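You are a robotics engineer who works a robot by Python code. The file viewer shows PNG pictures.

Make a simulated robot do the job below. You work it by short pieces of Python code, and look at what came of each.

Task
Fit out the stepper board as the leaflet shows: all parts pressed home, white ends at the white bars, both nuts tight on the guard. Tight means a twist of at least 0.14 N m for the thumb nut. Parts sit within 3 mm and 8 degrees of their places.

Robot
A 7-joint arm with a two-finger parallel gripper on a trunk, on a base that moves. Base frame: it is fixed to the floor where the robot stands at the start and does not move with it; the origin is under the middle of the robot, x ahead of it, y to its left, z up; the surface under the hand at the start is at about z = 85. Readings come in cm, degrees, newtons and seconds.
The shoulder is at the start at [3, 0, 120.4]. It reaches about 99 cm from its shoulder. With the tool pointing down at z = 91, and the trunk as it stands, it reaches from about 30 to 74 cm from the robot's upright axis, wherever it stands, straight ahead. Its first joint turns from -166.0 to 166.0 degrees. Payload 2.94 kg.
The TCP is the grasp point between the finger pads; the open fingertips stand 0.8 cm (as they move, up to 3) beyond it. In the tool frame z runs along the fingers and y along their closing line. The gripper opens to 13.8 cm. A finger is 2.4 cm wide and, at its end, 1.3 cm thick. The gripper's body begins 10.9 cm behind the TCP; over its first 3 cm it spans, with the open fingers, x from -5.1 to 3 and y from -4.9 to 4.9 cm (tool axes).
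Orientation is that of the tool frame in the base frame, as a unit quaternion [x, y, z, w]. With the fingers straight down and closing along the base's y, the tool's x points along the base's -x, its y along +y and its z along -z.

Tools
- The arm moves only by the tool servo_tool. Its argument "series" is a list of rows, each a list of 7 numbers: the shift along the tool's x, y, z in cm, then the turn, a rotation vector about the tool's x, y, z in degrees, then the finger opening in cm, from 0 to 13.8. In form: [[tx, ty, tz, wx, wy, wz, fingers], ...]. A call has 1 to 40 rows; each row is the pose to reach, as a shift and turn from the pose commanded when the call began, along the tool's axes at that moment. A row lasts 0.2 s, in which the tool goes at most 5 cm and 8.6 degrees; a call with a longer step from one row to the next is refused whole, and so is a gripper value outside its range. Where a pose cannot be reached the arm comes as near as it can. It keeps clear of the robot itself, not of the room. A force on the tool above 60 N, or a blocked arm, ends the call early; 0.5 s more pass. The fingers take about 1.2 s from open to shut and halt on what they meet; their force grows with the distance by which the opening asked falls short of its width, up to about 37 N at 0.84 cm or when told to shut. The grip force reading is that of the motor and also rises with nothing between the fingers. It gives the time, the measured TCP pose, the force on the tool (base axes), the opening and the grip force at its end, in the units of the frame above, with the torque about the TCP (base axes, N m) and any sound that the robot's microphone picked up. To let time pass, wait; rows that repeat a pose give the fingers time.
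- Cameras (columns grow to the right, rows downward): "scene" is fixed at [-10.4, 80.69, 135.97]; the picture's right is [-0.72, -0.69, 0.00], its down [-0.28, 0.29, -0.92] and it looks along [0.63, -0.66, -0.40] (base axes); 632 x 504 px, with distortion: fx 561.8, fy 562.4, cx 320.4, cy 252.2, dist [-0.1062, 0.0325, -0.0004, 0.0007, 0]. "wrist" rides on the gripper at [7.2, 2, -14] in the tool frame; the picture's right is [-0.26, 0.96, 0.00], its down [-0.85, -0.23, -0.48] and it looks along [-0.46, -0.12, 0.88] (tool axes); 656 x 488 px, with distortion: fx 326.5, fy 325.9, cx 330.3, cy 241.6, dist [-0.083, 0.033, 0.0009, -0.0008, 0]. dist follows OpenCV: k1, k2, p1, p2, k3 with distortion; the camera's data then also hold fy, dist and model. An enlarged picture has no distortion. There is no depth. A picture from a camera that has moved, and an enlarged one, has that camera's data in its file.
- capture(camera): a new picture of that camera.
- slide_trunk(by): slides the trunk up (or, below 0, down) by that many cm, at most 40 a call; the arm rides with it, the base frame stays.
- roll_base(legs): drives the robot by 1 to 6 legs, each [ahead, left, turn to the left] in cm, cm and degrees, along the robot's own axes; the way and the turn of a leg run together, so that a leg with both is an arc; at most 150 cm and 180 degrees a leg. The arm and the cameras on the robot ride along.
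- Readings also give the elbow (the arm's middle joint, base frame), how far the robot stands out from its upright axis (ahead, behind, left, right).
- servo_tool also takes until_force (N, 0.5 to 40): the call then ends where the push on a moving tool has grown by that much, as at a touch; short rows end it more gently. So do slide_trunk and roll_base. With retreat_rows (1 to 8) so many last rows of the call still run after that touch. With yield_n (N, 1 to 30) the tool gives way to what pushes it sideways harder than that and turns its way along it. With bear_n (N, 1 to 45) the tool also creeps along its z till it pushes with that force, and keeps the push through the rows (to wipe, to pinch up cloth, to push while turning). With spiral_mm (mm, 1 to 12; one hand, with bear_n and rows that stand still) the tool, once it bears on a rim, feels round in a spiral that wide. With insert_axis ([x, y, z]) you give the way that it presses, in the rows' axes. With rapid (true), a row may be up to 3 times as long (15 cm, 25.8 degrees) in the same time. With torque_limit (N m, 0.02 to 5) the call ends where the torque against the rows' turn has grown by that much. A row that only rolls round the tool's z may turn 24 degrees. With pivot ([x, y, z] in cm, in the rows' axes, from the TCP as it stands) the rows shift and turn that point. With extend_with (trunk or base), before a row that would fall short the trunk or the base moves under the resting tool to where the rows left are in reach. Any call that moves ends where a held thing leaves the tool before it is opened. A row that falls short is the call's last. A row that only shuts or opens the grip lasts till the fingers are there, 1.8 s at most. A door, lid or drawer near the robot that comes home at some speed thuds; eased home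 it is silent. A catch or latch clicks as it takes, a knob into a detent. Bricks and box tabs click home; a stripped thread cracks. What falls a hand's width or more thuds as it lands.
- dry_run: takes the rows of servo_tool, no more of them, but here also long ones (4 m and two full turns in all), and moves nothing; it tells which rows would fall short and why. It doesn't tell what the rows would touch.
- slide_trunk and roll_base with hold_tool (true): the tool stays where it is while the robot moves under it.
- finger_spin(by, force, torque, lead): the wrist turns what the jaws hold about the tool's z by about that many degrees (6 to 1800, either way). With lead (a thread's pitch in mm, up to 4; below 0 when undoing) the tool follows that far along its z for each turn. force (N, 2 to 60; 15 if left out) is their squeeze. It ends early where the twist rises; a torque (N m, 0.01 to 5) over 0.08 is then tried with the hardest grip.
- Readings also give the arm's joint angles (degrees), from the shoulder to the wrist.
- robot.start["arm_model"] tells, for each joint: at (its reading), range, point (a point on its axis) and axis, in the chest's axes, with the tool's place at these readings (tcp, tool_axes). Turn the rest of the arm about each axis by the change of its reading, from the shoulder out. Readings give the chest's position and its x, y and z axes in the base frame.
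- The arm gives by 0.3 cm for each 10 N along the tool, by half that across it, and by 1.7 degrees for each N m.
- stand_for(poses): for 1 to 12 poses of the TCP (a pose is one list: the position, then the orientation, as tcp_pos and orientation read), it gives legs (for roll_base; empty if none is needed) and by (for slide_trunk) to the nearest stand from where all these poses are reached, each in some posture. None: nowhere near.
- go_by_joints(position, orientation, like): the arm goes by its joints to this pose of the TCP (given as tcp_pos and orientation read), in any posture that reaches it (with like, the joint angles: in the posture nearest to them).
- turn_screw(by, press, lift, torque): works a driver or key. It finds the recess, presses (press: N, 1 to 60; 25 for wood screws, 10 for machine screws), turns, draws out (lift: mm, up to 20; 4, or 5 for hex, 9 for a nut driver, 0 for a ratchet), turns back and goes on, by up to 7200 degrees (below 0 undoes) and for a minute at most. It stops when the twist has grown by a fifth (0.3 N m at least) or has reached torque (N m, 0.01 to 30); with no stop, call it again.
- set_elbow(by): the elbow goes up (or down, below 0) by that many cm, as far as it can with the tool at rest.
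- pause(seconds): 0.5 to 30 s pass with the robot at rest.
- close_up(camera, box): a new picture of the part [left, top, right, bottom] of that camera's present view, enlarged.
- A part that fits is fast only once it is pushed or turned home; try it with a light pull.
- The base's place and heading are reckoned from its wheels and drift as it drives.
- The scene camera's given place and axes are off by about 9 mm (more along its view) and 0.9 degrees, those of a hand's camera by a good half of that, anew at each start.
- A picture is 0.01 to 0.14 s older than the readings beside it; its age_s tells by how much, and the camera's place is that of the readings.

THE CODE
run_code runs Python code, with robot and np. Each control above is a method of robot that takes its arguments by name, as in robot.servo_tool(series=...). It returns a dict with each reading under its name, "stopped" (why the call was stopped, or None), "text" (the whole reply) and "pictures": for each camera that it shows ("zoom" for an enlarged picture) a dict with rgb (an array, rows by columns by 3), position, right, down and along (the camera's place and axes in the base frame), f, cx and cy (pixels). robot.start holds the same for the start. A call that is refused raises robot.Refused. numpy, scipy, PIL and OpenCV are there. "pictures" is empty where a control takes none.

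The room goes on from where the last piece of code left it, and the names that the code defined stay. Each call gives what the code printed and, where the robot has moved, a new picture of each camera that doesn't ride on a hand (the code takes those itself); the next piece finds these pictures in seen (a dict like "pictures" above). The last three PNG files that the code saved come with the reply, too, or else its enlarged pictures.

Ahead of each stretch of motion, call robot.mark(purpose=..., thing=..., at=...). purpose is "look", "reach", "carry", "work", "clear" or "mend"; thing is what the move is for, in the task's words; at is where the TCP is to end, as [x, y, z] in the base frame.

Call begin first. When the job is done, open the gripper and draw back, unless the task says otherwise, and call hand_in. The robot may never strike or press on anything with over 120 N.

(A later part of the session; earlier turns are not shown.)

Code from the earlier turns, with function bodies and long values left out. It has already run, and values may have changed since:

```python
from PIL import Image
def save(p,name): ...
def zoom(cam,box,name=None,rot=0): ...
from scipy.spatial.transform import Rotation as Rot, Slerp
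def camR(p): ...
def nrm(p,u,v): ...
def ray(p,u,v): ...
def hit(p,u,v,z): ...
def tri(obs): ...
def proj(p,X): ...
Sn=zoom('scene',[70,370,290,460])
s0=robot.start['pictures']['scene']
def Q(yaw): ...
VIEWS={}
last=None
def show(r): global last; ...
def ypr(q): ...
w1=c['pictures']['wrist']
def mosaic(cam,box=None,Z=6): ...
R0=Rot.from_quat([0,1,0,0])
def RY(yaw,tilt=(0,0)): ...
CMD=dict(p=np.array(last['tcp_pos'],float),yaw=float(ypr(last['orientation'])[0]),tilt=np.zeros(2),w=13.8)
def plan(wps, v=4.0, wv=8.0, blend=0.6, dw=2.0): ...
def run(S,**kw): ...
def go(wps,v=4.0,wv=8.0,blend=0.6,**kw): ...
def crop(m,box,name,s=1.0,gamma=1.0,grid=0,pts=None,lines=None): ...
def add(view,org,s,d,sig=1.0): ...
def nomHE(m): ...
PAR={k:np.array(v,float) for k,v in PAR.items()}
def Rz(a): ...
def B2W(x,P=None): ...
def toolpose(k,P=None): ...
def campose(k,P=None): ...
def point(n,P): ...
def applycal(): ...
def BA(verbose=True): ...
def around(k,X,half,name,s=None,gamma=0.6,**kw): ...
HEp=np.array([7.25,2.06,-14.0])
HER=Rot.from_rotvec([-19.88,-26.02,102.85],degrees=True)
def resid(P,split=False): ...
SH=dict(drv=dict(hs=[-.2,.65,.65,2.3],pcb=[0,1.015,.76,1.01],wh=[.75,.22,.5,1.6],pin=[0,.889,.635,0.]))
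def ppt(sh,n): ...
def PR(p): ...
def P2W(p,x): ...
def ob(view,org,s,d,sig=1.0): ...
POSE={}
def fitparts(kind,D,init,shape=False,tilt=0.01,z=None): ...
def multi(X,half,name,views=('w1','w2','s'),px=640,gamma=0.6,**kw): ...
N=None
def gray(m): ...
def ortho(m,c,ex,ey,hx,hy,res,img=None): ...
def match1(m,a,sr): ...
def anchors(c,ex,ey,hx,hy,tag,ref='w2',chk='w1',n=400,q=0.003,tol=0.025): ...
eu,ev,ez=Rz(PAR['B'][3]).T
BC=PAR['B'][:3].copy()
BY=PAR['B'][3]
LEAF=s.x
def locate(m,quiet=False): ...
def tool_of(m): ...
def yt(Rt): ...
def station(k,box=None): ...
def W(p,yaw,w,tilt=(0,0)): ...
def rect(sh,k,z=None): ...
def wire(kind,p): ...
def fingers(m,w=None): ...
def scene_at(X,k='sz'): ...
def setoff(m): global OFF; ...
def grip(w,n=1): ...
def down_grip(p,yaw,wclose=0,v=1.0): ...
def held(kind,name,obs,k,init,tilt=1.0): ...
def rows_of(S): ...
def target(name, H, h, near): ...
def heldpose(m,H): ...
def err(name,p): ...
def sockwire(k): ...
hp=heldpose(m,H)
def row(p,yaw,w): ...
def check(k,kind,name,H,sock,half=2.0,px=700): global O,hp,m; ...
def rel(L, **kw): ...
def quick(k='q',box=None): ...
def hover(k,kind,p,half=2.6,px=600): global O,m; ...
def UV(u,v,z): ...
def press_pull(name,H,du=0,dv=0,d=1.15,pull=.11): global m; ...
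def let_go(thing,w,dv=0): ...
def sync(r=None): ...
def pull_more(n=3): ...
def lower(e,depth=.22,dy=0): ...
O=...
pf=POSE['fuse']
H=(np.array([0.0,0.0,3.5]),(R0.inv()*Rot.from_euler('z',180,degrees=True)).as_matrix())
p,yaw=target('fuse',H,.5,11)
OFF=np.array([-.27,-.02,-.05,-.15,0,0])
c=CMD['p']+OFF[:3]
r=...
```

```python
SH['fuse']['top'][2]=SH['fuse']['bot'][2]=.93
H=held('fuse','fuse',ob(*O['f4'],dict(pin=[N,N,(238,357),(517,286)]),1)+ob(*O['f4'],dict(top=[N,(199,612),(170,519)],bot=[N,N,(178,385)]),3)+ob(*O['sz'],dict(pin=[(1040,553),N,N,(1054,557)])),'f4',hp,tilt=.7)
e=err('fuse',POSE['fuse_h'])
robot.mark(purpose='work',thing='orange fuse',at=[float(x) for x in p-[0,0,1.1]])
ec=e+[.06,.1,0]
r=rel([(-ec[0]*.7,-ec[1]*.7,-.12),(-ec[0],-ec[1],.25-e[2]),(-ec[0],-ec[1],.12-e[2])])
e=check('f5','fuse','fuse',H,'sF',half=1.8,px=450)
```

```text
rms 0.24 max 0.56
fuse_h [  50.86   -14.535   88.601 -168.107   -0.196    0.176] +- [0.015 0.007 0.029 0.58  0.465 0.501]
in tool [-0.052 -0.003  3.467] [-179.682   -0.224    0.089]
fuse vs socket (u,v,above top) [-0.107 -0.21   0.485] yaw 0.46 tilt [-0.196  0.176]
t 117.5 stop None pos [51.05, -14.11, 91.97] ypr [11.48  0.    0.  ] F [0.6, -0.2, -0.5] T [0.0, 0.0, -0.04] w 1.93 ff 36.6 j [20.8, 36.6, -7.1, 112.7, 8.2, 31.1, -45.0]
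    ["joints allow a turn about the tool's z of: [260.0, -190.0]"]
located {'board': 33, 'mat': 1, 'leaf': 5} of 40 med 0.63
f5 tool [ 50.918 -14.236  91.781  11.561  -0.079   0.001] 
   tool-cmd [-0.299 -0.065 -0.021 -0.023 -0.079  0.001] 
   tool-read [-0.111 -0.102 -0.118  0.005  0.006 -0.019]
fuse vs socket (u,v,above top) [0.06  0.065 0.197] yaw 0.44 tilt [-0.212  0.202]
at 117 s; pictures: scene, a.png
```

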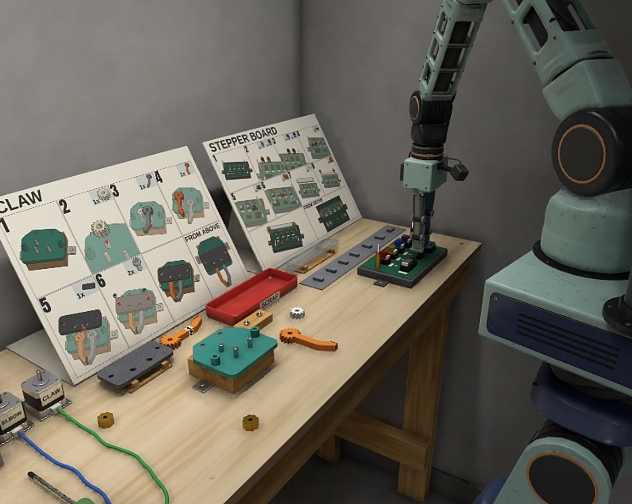

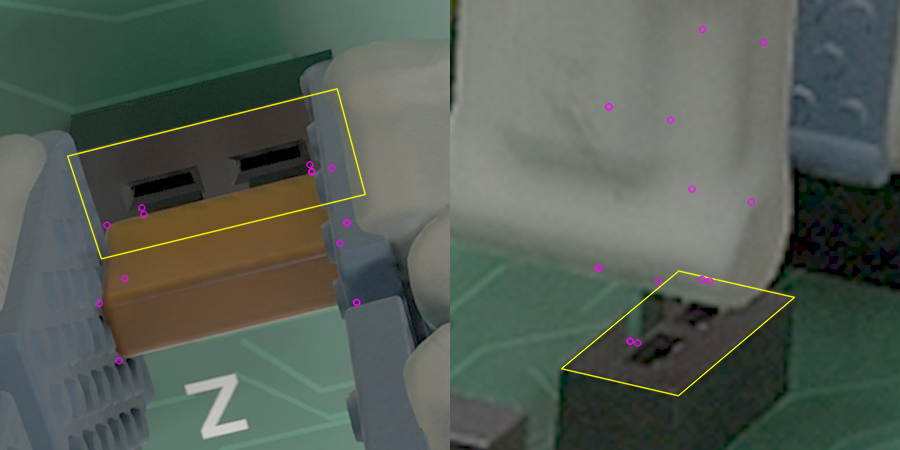

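```python
r=rel([(-.07,-.07,h-e[2]) for h in (.12,.02,-.08,-.18,-.28,-.36)],until_force=10)
e=check('f6','fuse','fuse',H,'sF',half=1.8,px=400)
```

```text
t 119.0 stop None pos [50.93, -14.13, 91.54] ypr [11.48  0.13 -0.1 ] F [-1.4, -1.3, 4.5] T [-0.06, 0.06, 0.02] w 1.93 ff 36.8 j [20.8, 37.1, -7.1, 112.7, 8.1, 30.7, -44.9]
    ["joints allow a turn about the tool's z of: [260.0, -190.0]"]
located {'board': 31, 'mat': 1, 'leaf': 4} of 37 med 0.43
f6 tool [ 50.872 -14.277  91.466  11.503  -0.157   0.054] 
   tool-cmd [-0.29  -0.024  0.221 -0.082 -0.157  0.054] 
   tool-read [-0.076 -0.126 -0.048 -0.015 -0.001 -0.018]
fuse vs socket (u,v,above top) [ 0.003  0.03  -0.118] yaw 0.39 tilt [-0.29   0.255]
at 119 s; pictures: scene, a.png
```

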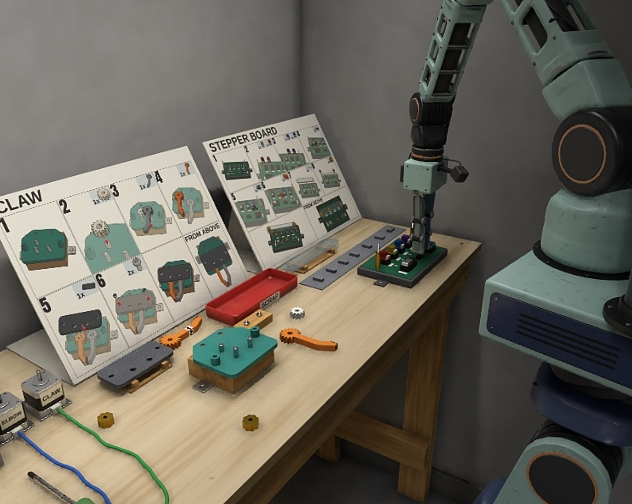

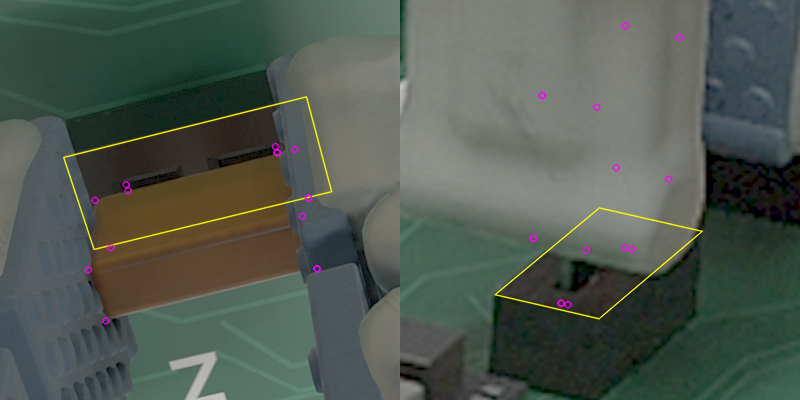

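```python
r=rel([(-.03,-.03,-.08),(-.03,-.03,-.18),(-.03,-.03,-.28)])
if r['wrist_force'][2]<8.5:
    ok=press_pull('fuse',H,d=.85,pull=.13); print(ok)
e=check('f7','fuse','fuse',H,'sF',half=1.8,px=400)
```

```text
t 119.7 stop None pos [50.83, -14.19, 91.34] ypr [11.48  0.    0.  ] F [-0.9, 0.9, 7.8] T [0.11, 0.09, 0.0] w 1.93 ff 37.0 j [21.1, 37.4, -6.9, 112.6, 8.2, 30.5, -45.2]
    ["joints allow a turn about the tool's z of: [260.0, -190.0]"]
t 121.1 stop None pos [50.84, -14.26, 90.94] ypr [11.59 -0.43 -0.27] F [-0.6, -0.1, 20.5] T [0.02, 0.02, -0.05] w 1.93 ff 36.9 j [21.3, 37.9, -6.7, 112.7, 8.4, 29.7, -45.4]
    ["joints allow a turn about the tool's z of: [260.0, -190.0]", 'heard: snap']
located {'board': 30, 'mat': 1, 'leaf': 3} of 38 med 0.58
q tool [ 50.865 -14.355  90.9    11.561  -0.162  -0.329] 
   tool-cmd [-0.274 -0.066  0.785 -0.023 -0.162 -0.329] 
   tool-read [ 0.003 -0.073 -0.082 -0.017 -0.014  0.072]
fuse vs socket (u,v,above top) [ 0.003 -0.051 -0.684] yaw 0.44 tilt [-0.295 -0.128]
t 122.2 stop None pos [50.85, -14.27, 90.96] ypr [11.48  0.11  0.01] F [0.9, 0.2, 0.5] T [0.01, 0.0, 0.02] w 1.93 ff 36.5 j [21.3, 37.8, -6.8, 112.6, 8.3, 30.0, -45.3]
    ["joints allow a turn about the tool's z of: [260.0, -190.0]"]
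False
located {'board': 31, 'mat': 1, 'leaf': 2} of 38 med 0.51
f7 tool [ 50.879 -14.358  90.913  11.541  -0.063  -0.026] 
   tool-cmd [-0.26  -0.07  -0.116 -0.044 -0.063 -0.026] 
   tool-read [ 0.023 -0.065 -0.091  0.021 -0.033 -0.051]
fuse vs socket (u,v,above top) [-0.001 -0.047 -0.67 ] yaw 0.42 tilt [-0.196  0.175]
at 122 s; pictures: scene, a.png
```

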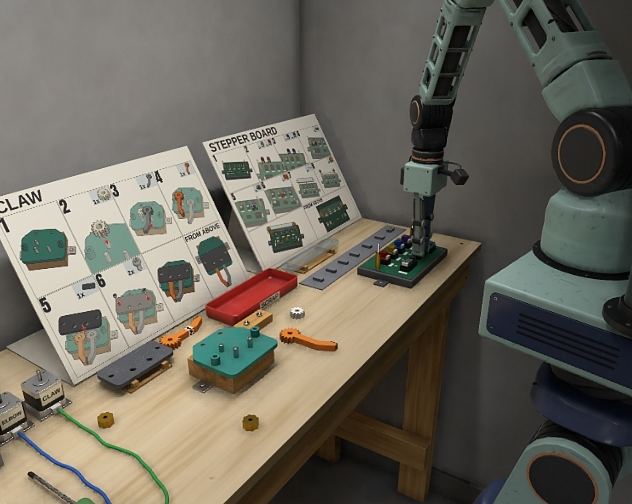

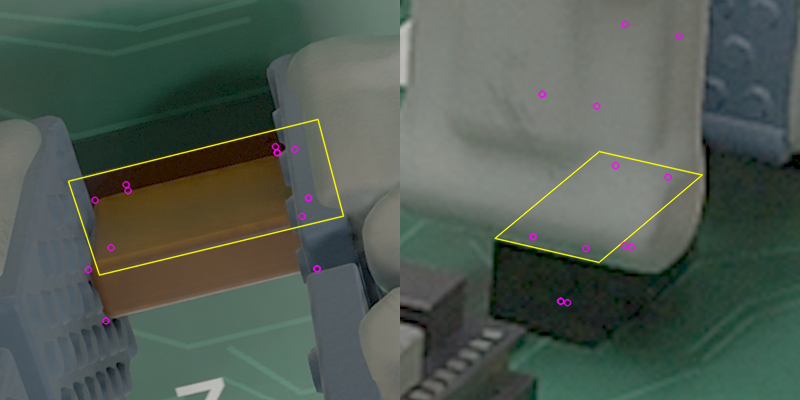

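```python
print(pull_more())
hL,e1_=tri([(VIEWS['w1'],400+1561,650+831),(VIEWS['w2'],700+1807/.8,1000+527/.8),(VIEWS['s'],1880+125/2.4,1480+711/2.4)]); hR,e2_=tri([(VIEWS['w1'],400+1040,650+1078),(VIEWS['s'],1880+744/2.4,1480+336/2.4)])
print(hL,e1_,hR,e2_,np.linalg.norm(hL-hR),(hL-BC)@Rz(BY),(hR-BC)@Rz(BY))
OL=multi(hL,2.7,'a.png',gamma=1.2); OR_=multi(hR,2.7,'b.png',views=('w1','s'),gamma=1.2)
```

```text
t 122.7 stop None pos [50.85, -14.27, 90.96] ypr [11.48  0.11  0.01] F [-0.1, 0.2, -3.0] T [0.02, -0.04, -0.01] w 1.93 ff 36.7 j [21.3, 37.7, -6.8, 112.7, 8.2, 30.0, -45.2]
    ["joints allow a turn about the tool's z of: [260.0, -190.0]"]
True
[68.18   8.273 87.252] [0.044, 0.079, 0.073] [71.482 -8.412 87.412] [0.0, 0.0] 17.009072066744373 [18.293 17.598 -0.025] [18.222  0.59   0.136]
at 123 s; pictures: scene, a.png, b.png
```

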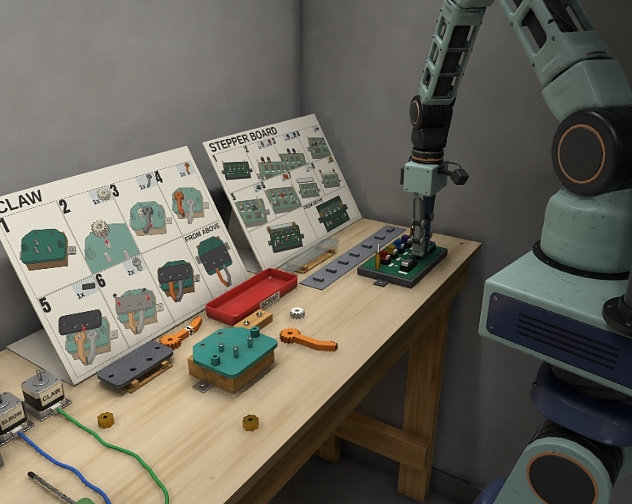

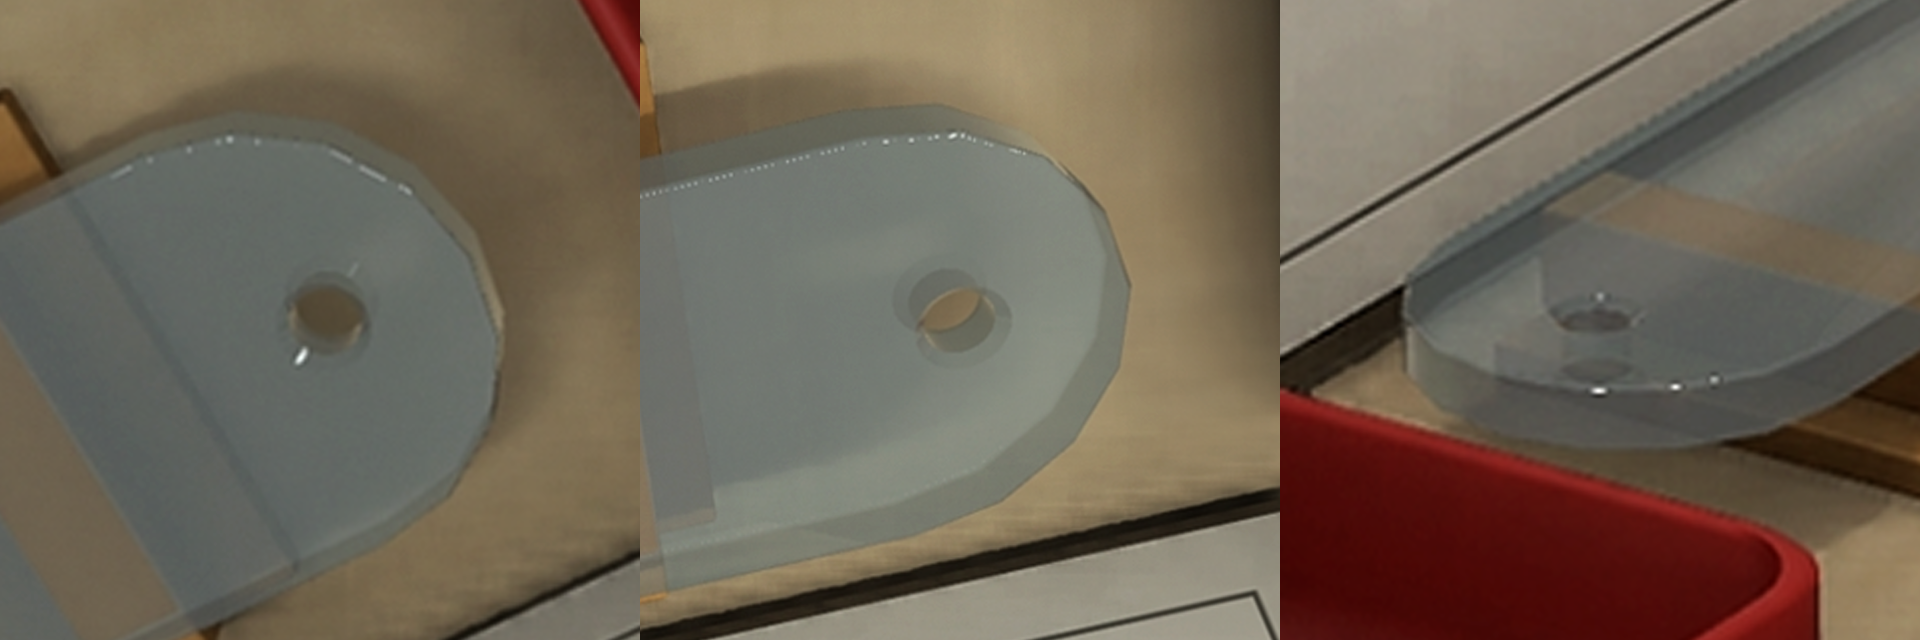

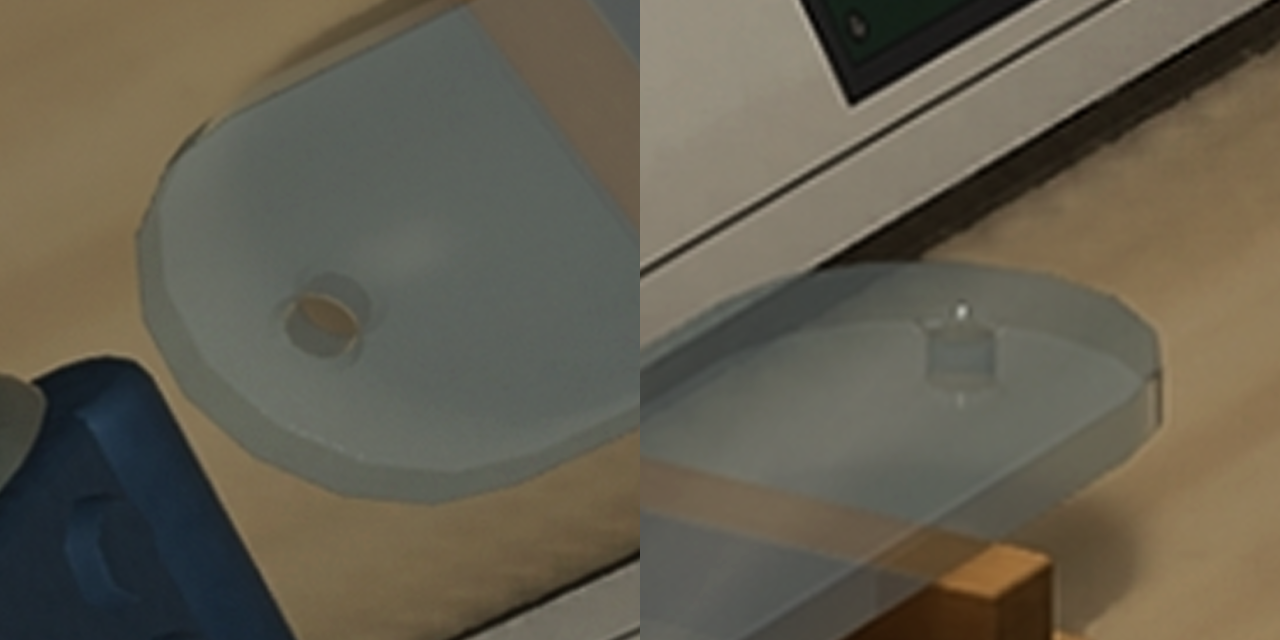

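```python
def px(o,u,v): return (VIEWS[o[0]],o[1][0]+u/o[2],o[1][1]+v/o[2])
def toB(X): return (np.array(X)-BC)@Rz(BY)+[0,0,BC[2]]
hL,e1_=tri([px(OL['w1'],328,313),px(OL['w2'],952,311),px(OL['s'],1597,343)]); hR,e2_=tri([px(OR_['w1'],328,315),px(OR_['s'],961,356)])
print(toB(hL),e1_,toB(hR),e2_,np.linalg.norm(hL-hR))
zc=(hL[2]+hR[2])/2
for t in (.5,.6): print(t,'near top',toB(hit(*px(OL['w2'],700,182),zc+t/2)),'near bot',toB(hit(*px(OL['w2'],700,143),zc-t/2)),'far top',toB(hit(*px(OL['w2'],750,571),zc+t/2)),'far bot',toB(hit(*px(OL['w2'],750,529),zc-t/2)))
print('stand',tri([(VIEWS['w1'],400+1463,650+759),(VIEWS['s'],1880+345/2.4,1480+803/2.4)])[0], toB(hit(VIEWS['w1'],400+1463,650+761,85.65)),toB(hit(VIEWS['w1'],400+1527,650+935,85.65)))
print('rails',toB(hit(VIEWS['w1'],400+1420,650+790,86.7)),toB(hit(VIEWS['w1'],400+1084,650+958,86.7)))
print('leaflet u at z',[(z,round(LEAF[0]+LEAF[1]*(z-BC[2]),2)) for z in (85.7,86.3,87,90,99)])
a=np.radians(np.linspace(-90,90,9))
def gwire(c,R):
    o=np.r_[np.c_[8.0+2*np.cos(a),2*np.sin(a)],np.c_[-8.0-2*np.cos(a),-2*np.sin(a)]]; o=np.r_[o,o[:1]]; b=np.linspace(0,2*np.pi,20); L=[]
    for z in(-.3,.3):
        L.append(np.c_[o,np.full(len(o),z)]@R.T+c)
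        for s in(-1,1): L.append(np.c_[s*8.6+.4*np.cos(b),.4*np.sin(b),b*0+z]@R.T+c)
    return L
GC=(hL+hR)/2; GY=np.degrees(np.arctan2(*(hL-hR)[1::-1])); print(GC,GY)
ms=VIEWS['s']
for q in ((107,257),(521,258)):
    d=nrm(Sn,*q); X=hit(ms,d[0]*ms['f']+ms['cx'],d[1]*ms['f']+ms['cy'],86.55); print('nut',X,toB(X))
crop(VIEWS['w1'],[1350,1350,2080,1820],'a.png',1.2,lines=gwire(GC,Rz(GY)))
crop(VIEWS['w1'],[3400,0,4400,850],'b.png',.8);
```

```text
[18.323 17.607 87.024] [0.01, 0.012, 0.014] [18.311  0.408 87.007] [0.007, 0.007] 17.199354371291438
0.5 near top [16.376 15.645 87.266] near bot [16.301 15.795 86.766] far top [20.294 15.592 87.266] far bot [20.213 15.747 86.766]
0.6 near top [16.347 15.635 87.316] near bot [16.329 15.805 86.716] far top [20.258 15.582 87.316] far bot [20.248 15.757 86.716]
stand [66.001  6.062 85.808] [15.833 15.794 85.65 ] [21.169 14.668 85.65 ]
rails [15.746 14.693 86.7  ] [15.841  3.603 86.7  ]
leaflet u at z [(85.7, np.float64(21.9)), (86.3, np.float64(22.24)), (87, np.float64(22.65)), (90, np.float64(24.39)), (99, np.float64(29.59))]
[69.907 -0.143 87.016] 101.39476977411545
nut [51.581 57.954 86.55 ] [11.873 69.584 86.55 ]
nut [37.277 44.277 86.55 ] [-4.859 59.014 86.55 ]
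at 123 s; pictures: a.png, b.png
```

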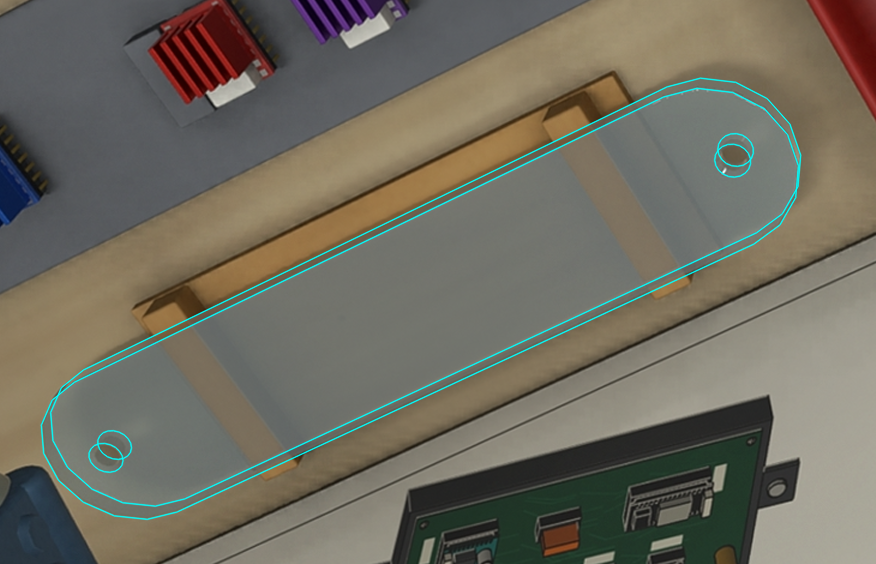

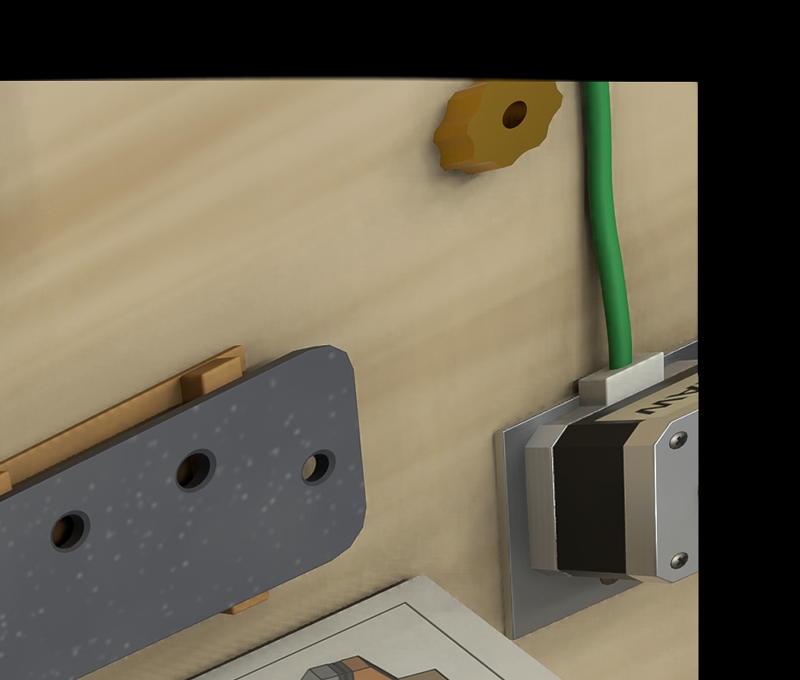

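```python
let_go('orange fuse',2.5)
OFF=np.array([-.22,-.03,-.05,-.2,0,0]); c=CMD['p']+OFF[:3]
robot.mark(purpose='reach',thing='guard',at=[float(x) for x in GC+[0,0,2.1]])
S=plan([W(c+[0,0,3],11.5,2.5),W(UV(-1.5,-.6,96.6),20,3),W(UV(16.5,8.3,96.2),101.4,4.7),W(GC+[0,0,6],101.4,4.7),W(GC+[0,0,3.8],101.4,4.7)],v=2.0)
print(robot.dry_run(series=rows_of(S))['text']); r=run(S)
m=station('g1'); scene_at(GC+[0,0,1]); print((m['tool'][:3]-GC)@Rz(BY))
O=multi(GC+[0,0,1],4.6,'a.png',views=('g1','sz'),px=800,gamma=.6,lines=gwire(GC,Rz(GY))+fingers(m))
```

```text
t 123.4 stop None pos [51.03, -14.15, 91.12] ypr [11.48  0.11  0.01] F [0.0, -0.4, -0.2] T [0.0, 0.01, -0.01] w 2.5 ff 0.1 j [21.3, 37.6, -6.8, 112.6, 8.2, 30.2, -45.2]
    ["joints allow a turn about the tool's z of: [260.0, -190.0]"]
every row is in reach
t 127.5 stop None pos [70.11, -0.12, 90.94] ypr [101.61  -0.07  -0.09] F [-0.1, 0.3, 0.3] T [-0.02, -0.01, 0.02] w 4.65 ff 0.1 j [14.7, 55.0, 13.9, 77.2, -14.8, 49.6, -98.3]
    ["joints allow a turn about the tool's z of: [310.0, -90.0]"]
located {'board': 4, 'leaf': 33} of 38 med 0.24
g1 tool [ 70.038  -0.238  90.932 101.534   0.259   0.005] 
   tool-cmd [-0.089 -0.125  0.066 -0.066  0.259  0.005] 
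   tool-read [-0.085 -0.141  0.016 -0.085  0.134  0.018]
[ 0.109 -0.119  3.916]
at 128 s; pictures: scene, a.png
```

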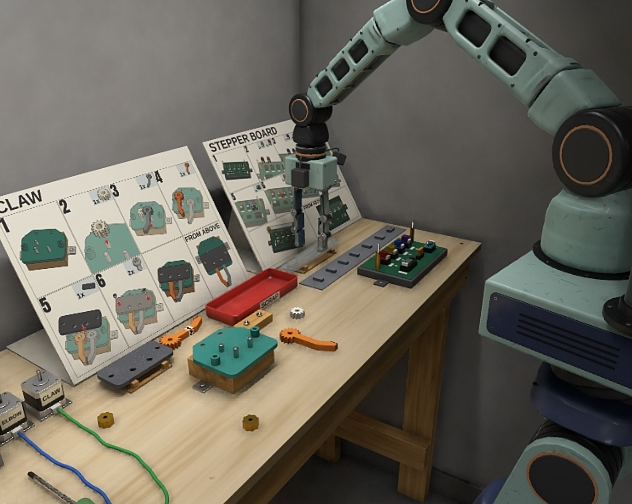

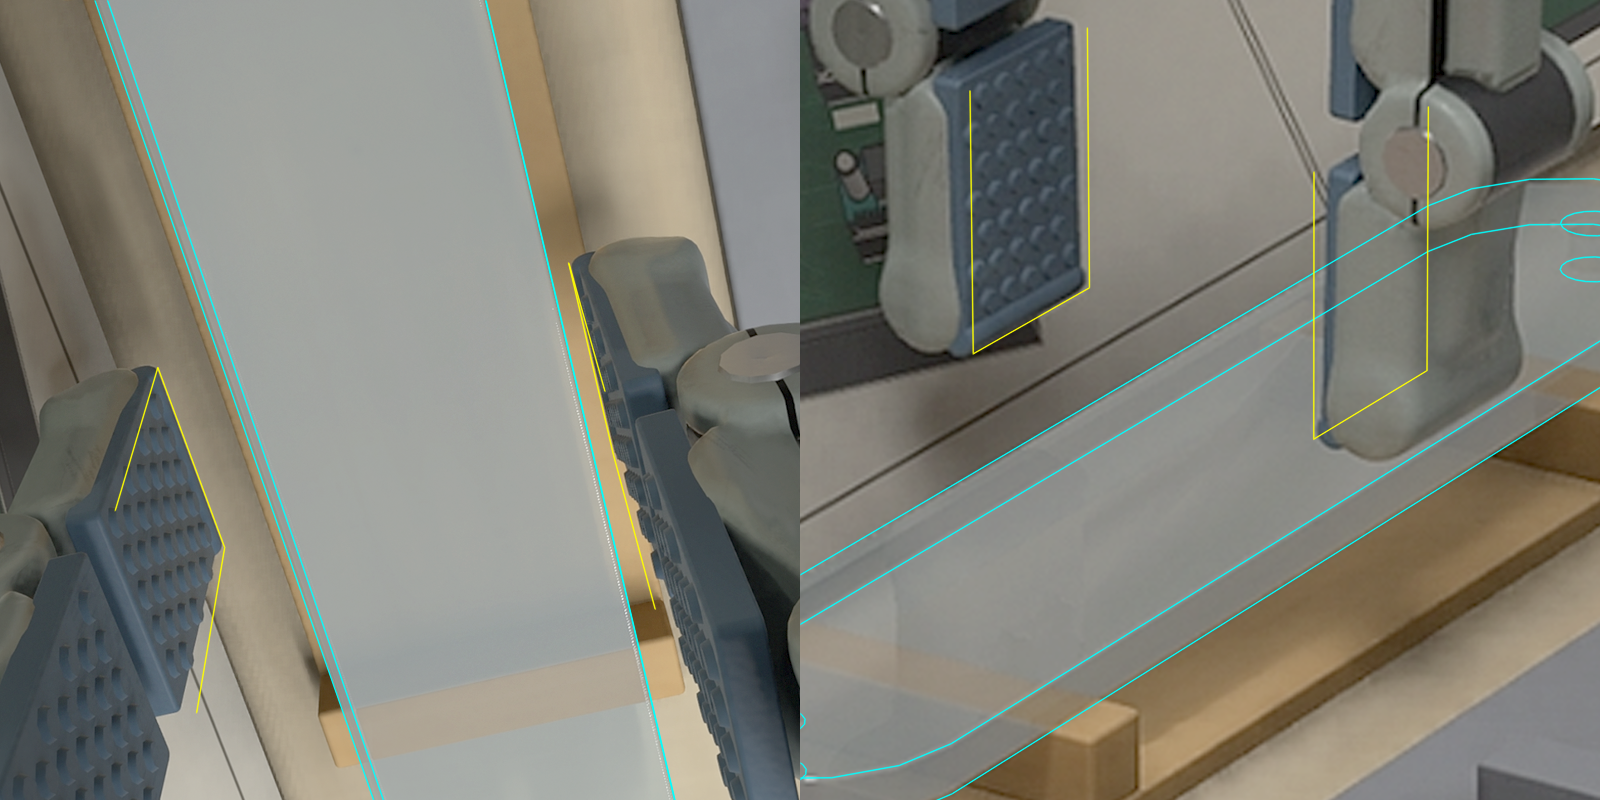

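```python
r=rel([(-.05,.07,-z) for z in (.45,.9,1.3,1.6,1.8,1.93)],until_force=3)
if not r['stopped'] and np.linalg.norm(r['wrist_force'])<2.5: r=grip(2.8)
m=station('g2'); print((m['tool'][:3]-GC)@Rz(BY))
def holes(k,c,R,name,views=None,half=1.5,px=500,extra=[],gamma=.8):
    global OH
    ims=[];OH={}
    for j,s in enumerate((1,-1)):
        X=c+R@[s*8.6,0,0]; kk='sz%d'%j; scene_at(X,kk)
        o=multi(X,half,'t.png',views=(k,kk),px=px,gamma=gamma,lines=gwire(c,R)+extra); ims.append(np.array(Image.open('t.png')))
        OH[s]=[(a[0],(a[1][0],a[1][1]-j*px/a[2]),a[2]) for a in o.values()]
    import os; os.remove('t.png'); Image.fromarray(np.vstack(ims)).save(name)
holes('g2',GC,Rz(GY),'a.png',px=400)
```

```text
t 129.0 stop None pos [70.03, -0.03, 88.99] ypr [101.45  -0.07  -0.09] F [-0.1, 0.6, -0.4] T [0.0, 0.01, 0.01] w 4.65 ff 0.0 j [14.4, 56.8, 13.6, 77.4, -15.2, 47.5, -97.9]
    ["joints allow a turn about the tool's z of: [310.0, -100.0]"]
t 129.8 stop None pos [70.03, -0.03, 88.99] ypr [101.45  -0.07  -0.09] F [0.4, -0.1, 0.0] T [0.0, -0.01, 0.03] w 4.02 ff 37.0 j [14.4, 56.8, 13.6, 77.4, -15.2, 47.5, -97.9]
    ['mean force: [0.13, 0.15, 0.02]', "joints allow a turn about the tool's z of: [310.0, -100.0]"]
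located {'board': 3, 'leaf': 23} of 27 med 0.15
g2 tool [ 69.913  -0.128  88.887 101.524   0.271  -0.087] 
   tool-cmd [-0.151 -0.074 -0.049 -0.076  0.271 -0.087] 
   tool-read [-0.111 -0.155 -0.024 -0.013  0.147 -0.047]
[0.009 0.014 1.871]
at 130 s; pictures: scene, a.png
```

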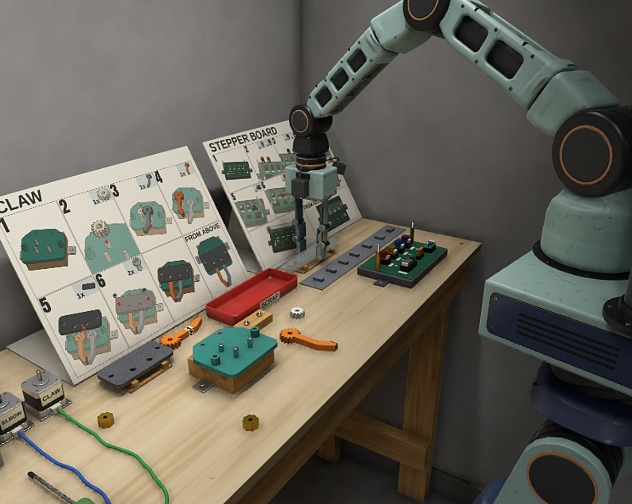

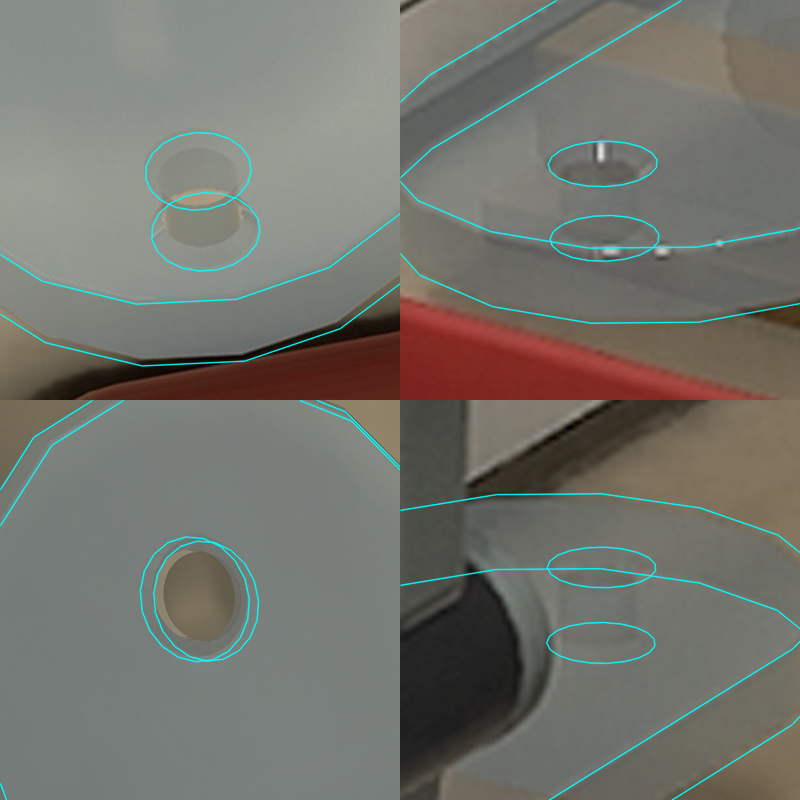

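```python
pt,Rt=tool_of(m); HG=(Rt.T@(GC-ev*.02-pt),Rt.T@Rz(GY))
PL=B2W([*PAR['pL'],5.6]); PRr=B2W([*PAR['pR'],5.6]); PC=(PL+PRr)/2; PYaw=np.degrees(np.arctan2(*(PL-PRr)[1::-1]))
yaw=m['tool'][3]+PYaw-GY; p=PC+[0,0,.3+.4]-RY(yaw).apply(HG[0]); print(p,yaw)
robot.mark(purpose='carry',thing='guard',at=[float(x) for x in p-[0,0,2.38]])
OFF=np.array([-.24,-.03,-.05,-.12,0,0]); c=CMD['p']+OFF[:3]
r=go([W(c+[0,0,2.5],yaw,2.8),W(UV(14,6.6,96.4),yaw,2.8),W([p[0],p[1],97],yaw,2.8),W(p,yaw,2.8)],v=1.6)
b=np.linspace(0,2*np.pi,20)
STUD=[(P_+np.c_[.15*np.cos(b),.15*np.sin(b),b*0],(255,255,0)) for P_ in (PL,PRr)]
def gcheck(k,px=400):
    global m,gc,gR
    m=station(k); pt,Rt=tool_of(m); gc=pt+Rt@HG[0]; gR=Rt@HG[1]
    eL=(gc+gR@[8.6,0,-.3]-PL)@Rz(BY); eR=(gc+gR@[-8.6,0,-.3]-PRr)@Rz(BY); print('hole-stud L',eL,'R',eR)
    holes(k,gc,gR,'a.png',px=px,extra=STUD); return eL,eR
eL,eR=gcheck('g3')
```

```text
[ 55.898 -12.132  95.448] 101.48422145061784
t 133.8 stop None pos [55.97, -12.06, 95.54] ypr [101.61   0.07   0.09] F [-0.7, -0.8, -0.2] T [0.02, 0.03, 0.02] w 4.02 ff 37.1 j [32.4, 36.6, 13.5, 104.6, -12.7, 40.4, -113.2]
    ["joints allow a turn about the tool's z of: [340.0, -100.0]"]
located {'board': 23, 'mat': 3, 'leaf': 25} of 53 med 0.31
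g3 tool [ 55.91  -12.216  95.52  101.549  -0.037   0.167] 
   tool-cmd [-0.228 -0.114  0.023 -0.055 -0.037  0.167] 
   tool-read [-0.028 -0.159 -0.043 -0.079  0.049  0.033]
hole-stud L [-0.022 -0.079  0.435] R [-0.002 -0.093  0.511]
at 134 s; pictures: scene, a.png
```

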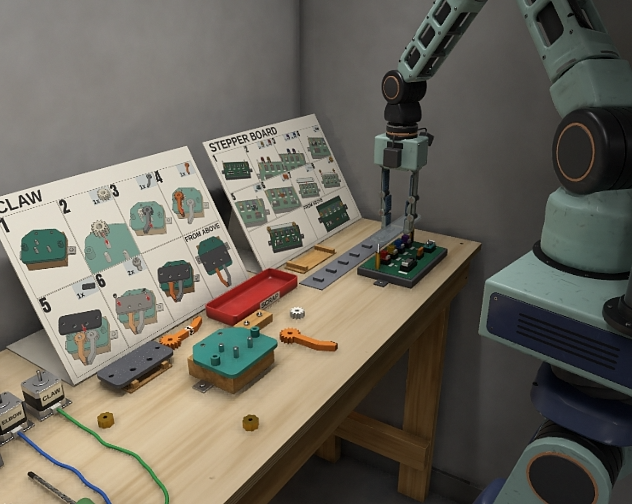

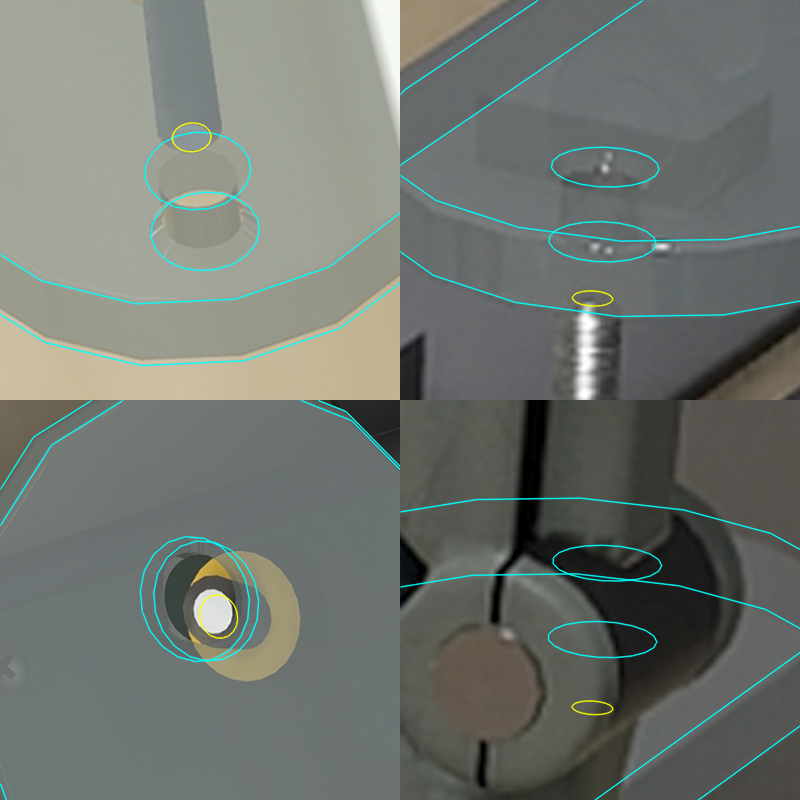

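```python
r=rel([(.03,.03,-z) for z in (.2,.4,.55,.7,.9,1.2,1.5,1.8,2.1,2.3,2.45,2.55,2.62)],until_force=8)
eL,eR=gcheck('g4',px=350)
```

```text
t 137.2 stop stopped in row 13: the force on the tool changed by as much as was asked; the commanded pose now lies on the row's line, as far along as the tool got pos [56.19, -11.99, 93.09] ypr [101.45  -0.1    0.23] F [-0.5, 0.7, 0.8] T [0.09, 0.03, -0.04] w 4.02 ff 36.6 j [32.0, 39.5, 13.0, 104.4, -13.5, 37.9, -112.6]
    ["joints allow a turn about the tool's z of: [340.0, -100.0]", "stopped in row 13: the force on the tool changed by as much as was asked; the commanded pose now lies on the row's line, as far along as the tool got"]
   (z taken from the reading; xy diff [-0.029 -0.077] )
located {'board': 20, 'mat': 3, 'leaf': 23} of 50 med 0.33
g4 tool [ 55.988 -12.15   93.098 101.534   0.161   0.226] 
   tool-cmd [-0.173 -0.084 -0.012 -0.07   0.161  0.226] 
   tool-read [-0.119 -0.198 -0.042  0.052  0.051 -0.053]
hole-stud L [ 0.07  -0.023 -1.957] R [ 0.085 -0.036 -1.943]
at 137 s; pictures: scene, a.png
```

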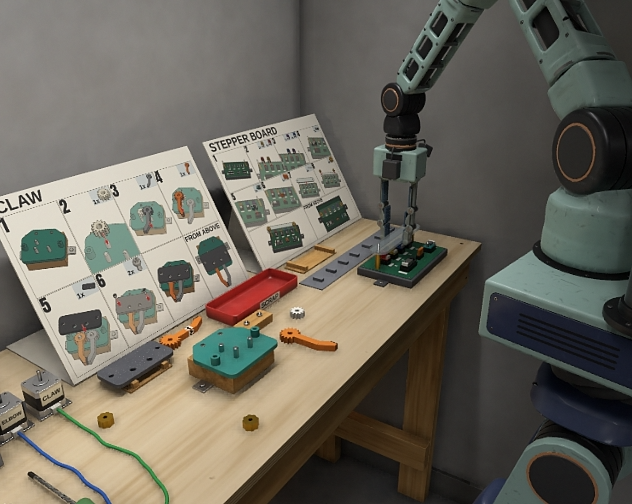

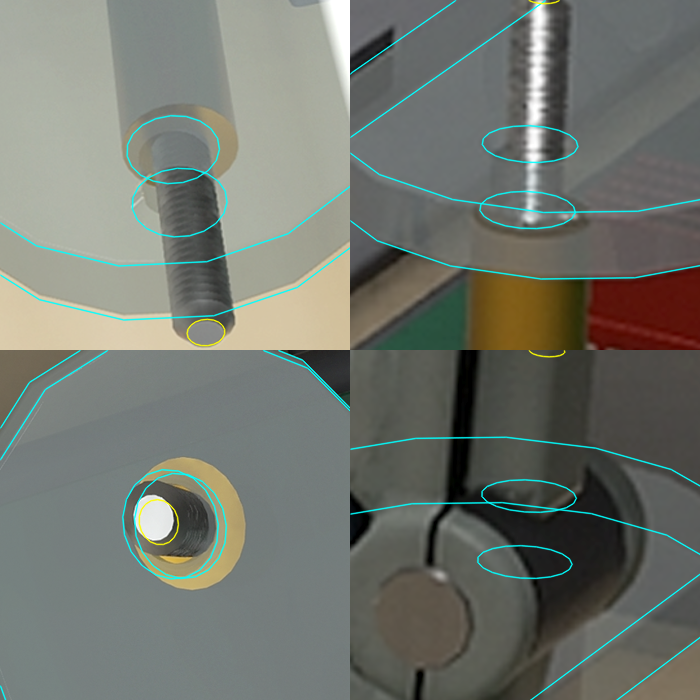

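```python
NA=np.array([37.277,44.277,86.55]); NB=np.array([51.581,57.954,86.55])
za=scene_at(NA,'sa'); zb=scene_at(NB,'sb')
d=nrm(Sn,107,257); X,e_=tri([(ms,d[0]*ms['f']+ms['cx'],d[1]*ms['f']+ms['cy']),(VIEWS['w1'],3400+515/.8,114/.8)]); print(X,e_)
ims=[ortho(z,X_,np.array([1.,0,0]),np.array([0,-1.,0]),200,200,.01,z['rgb']) for z,X_ in((za,NA),(zb,NB),(VIEWS['w1'],NB))]
Image.fromarray(((np.hstack(ims)/255.)**.7*255).astype(np.uint8)).save('a.png')
multi(NA-[0,0,.5],1.8,'b.png',views=('sa',),px=500,lines=[NA+np.c_[1.1*np.cos(b),1.1*np.sin(b),b*0+z] for z in(0,-1.2)]);
```

```text
[51.658 57.914 86.475] [0.014, 0.014]
at 137 s; pictures: a.png, b.png
```

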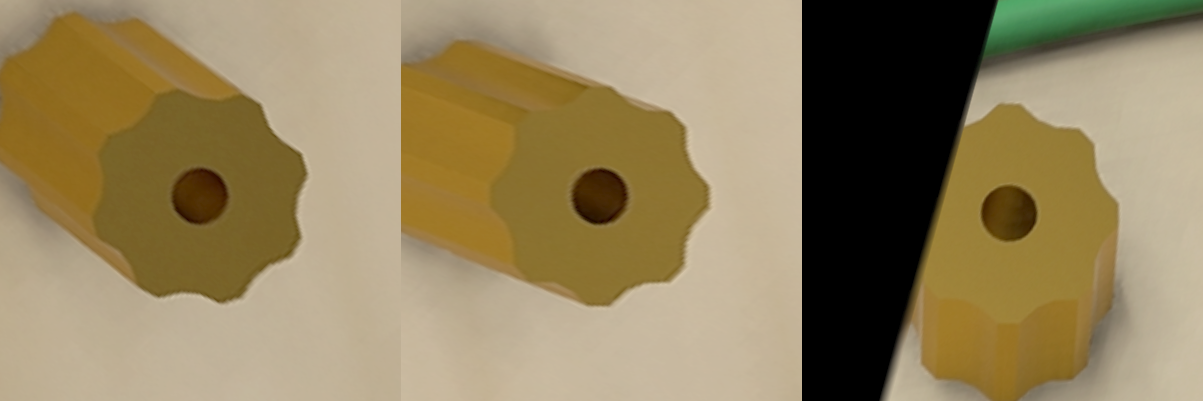

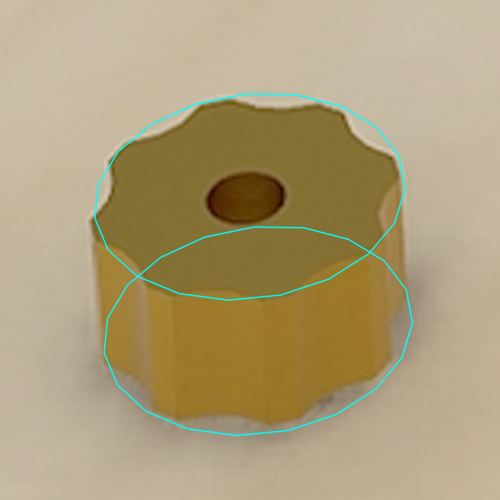

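```python
NB=X.copy(); NA=hit(za,*proj(za,NA+[0,.04,0])[0],86.47); print(NA)
robot.mark(purpose='clear',thing='guard',at=[56,-12.1,98])
r=grip(4.9)
OFF=np.array([-.2,-.1,-.05,-.1,0,0]); c=CMD['p']+OFF[:3]
robot.mark(purpose='reach',thing='first thumb nut',at=[float(x) for x in NA+[0,0,1.62]])
S=plan([W(c+[0,0,2],101.5,4.9),W(c+[0,0,6],101.5,4.9),W(UV(-2,30,99.5),92,3.4),W(NA+[0,0,11],84.5,3.4),W(NA+[0,0,3.4],84.5,3.4)],v=3.6)
print(len(S),robot.dry_run(series=rows_of(S))['text']); r=run(S)
def nutwire(c,R=np.eye(3)): return [c+np.c_[rr*np.cos(b),rr*np.sin(b),b*0+z]@R.T for rr,z in((1.1,0),(.28,0),(1.1,-1.1))]
def blind(k,box=[230,120,430,300]):
    m=VIEWS[k]=mosaic('wrist',box); toolpose(k)
    m['cmd']=np.r_[CMD['p'],CMD['yaw'],CMD['tilt']]; m['read']=np.r_[(m['pt']+m['tcp'])/2,(yt(m['Rt'])+yt(Rot.from_quat(m['q']).as_matrix()))/2]
    m['tool']=t=m['read']+[-.05,-.13,-.06,-.07,0,0]; Rt=RY(t[3],t[4:]).as_matrix()
    m['position']=t[:3]+Rt@(HEp+PAR['he'][:3]); m['right'],m['down'],m['along']=(Rt@(HER*Rot.from_rotvec(PAR['he'][3:],degrees=True)).as_matrix()).T
    print(k,'tool',t,'tool-cmd',t-m['cmd']); return m
m=blind('a1'); scene_at(NA+[0,0,1])
O=multi(NA+[0,0,.3],2.6,'a.png',views=('a1','sz'),px=600,gamma=.6,lines=nutwire(NA)+fingers(m))
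```

```text
[37.345 44.255 86.47 ]
t 137.7 stop None pos [56.2, -12.0, 93.09] ypr [101.45   0.06   0.25] F [0.2, 0.0, 0.1] T [-0.01, -0.01, 0.02] w 4.88 ff 0.1 j [32.0, 39.5, 13.0, 104.4, -13.5, 37.8, -112.6]
    ['mean force: [-0.4, 0.44, -0.22]', "joints allow a turn about the tool's z of: [340.0, -100.0]"]
23 every row is in reach
t 142.7 stop None pos [37.39, 44.28, 90.06] ypr [84.73  0.16 -0.01] F [-0.1, -0.2, -0.3] T [0.01, -0.03, 0.0] w 3.49 ff 0.0 j [-42.2, 41.4, 15.9, 109.1, -19.9, 32.3, -13.3]
    ["joints allow a turn about the tool's z of: [250.0, -190.0]"]
a1 tool [37.388 44.142 89.993 84.694 -0.121  0.053] tool-cmd [-0.158 -0.214  0.073  0.094 -0.121  0.053]
at 143 s; pictures: scene, a.png
```

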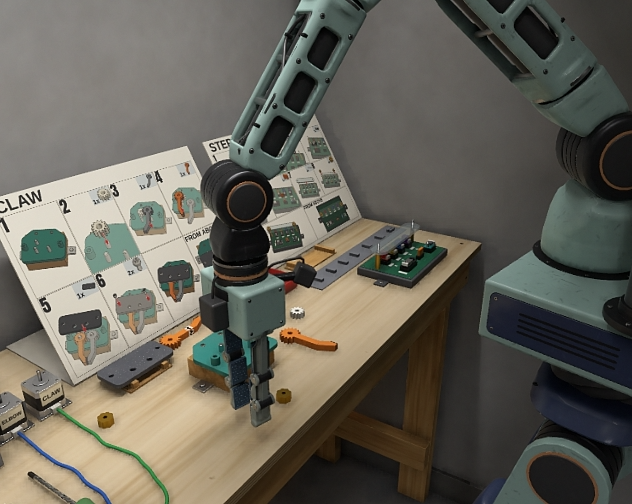

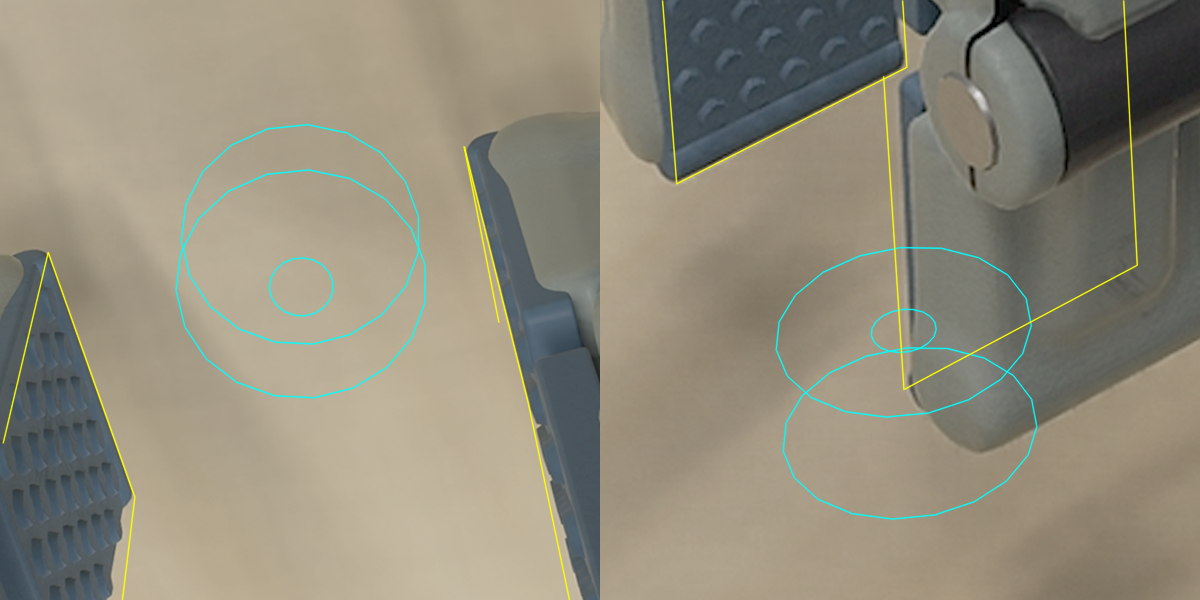

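```python
d=nrm(s0,283,392); NA=hit(ms,d[0]*ms['f']+ms['cx'],d[1]*ms['f']+ms['cy'],86.47); print(NA)
u,v=proj(m['base'],NA)[0]; m=blind('a2',[u-70,v-70,u+70,v+70]); za=scene_at(NA)
def nutortho(vs,X,name='a.png'):
    ims=[ortho(z,X,np.array([1.,0,0]),np.array([0,-1.,0]),200,200,.01,z['rgb']) for z in vs]
    Image.fromarray(((np.hstack(ims)/255.)**.7*255).astype(np.uint8)).save(name)
nutortho([m,za],NA); save(m['base'],'b.png')
```

```text
[38.613 37.148 86.47 ]
a2 tool [37.388 44.142 89.993 84.694 -0.121  0.053] tool-cmd [-0.158 -0.214  0.073  0.094 -0.121  0.053]
at 143 s; pictures: a.png, b.png
```

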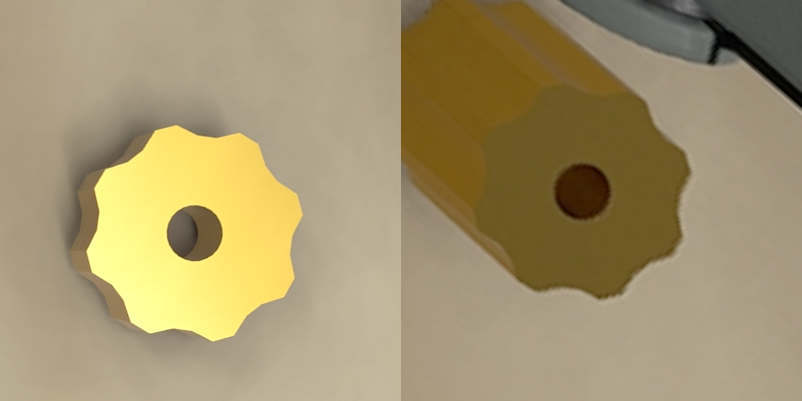

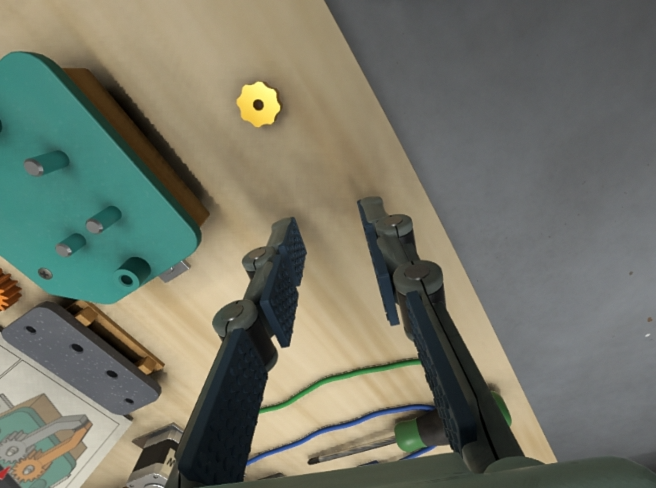

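```python
m=blind('a3',[u-70,v-70,u+70,v+70]); za2=scene_at(NA,'sa')
nutortho([m,za2],NA); print(last['t'],m['base']['age_s'])
NA2=hit(m['base'],258.5,104,86.47); print(NA2, m['base']['position'],m['position'])
```

```text
a3 tool [37.388 44.142 89.993 84.694 -0.121  0.053] tool-cmd [-0.158 -0.214  0.073  0.094 -0.121  0.053]
142.7 0.089
[38.718 37.434 86.47 ] [ 34.8   37.25 104.06] [ 34.65   36.699 103.995]
at 143 s; pictures: a.png
```

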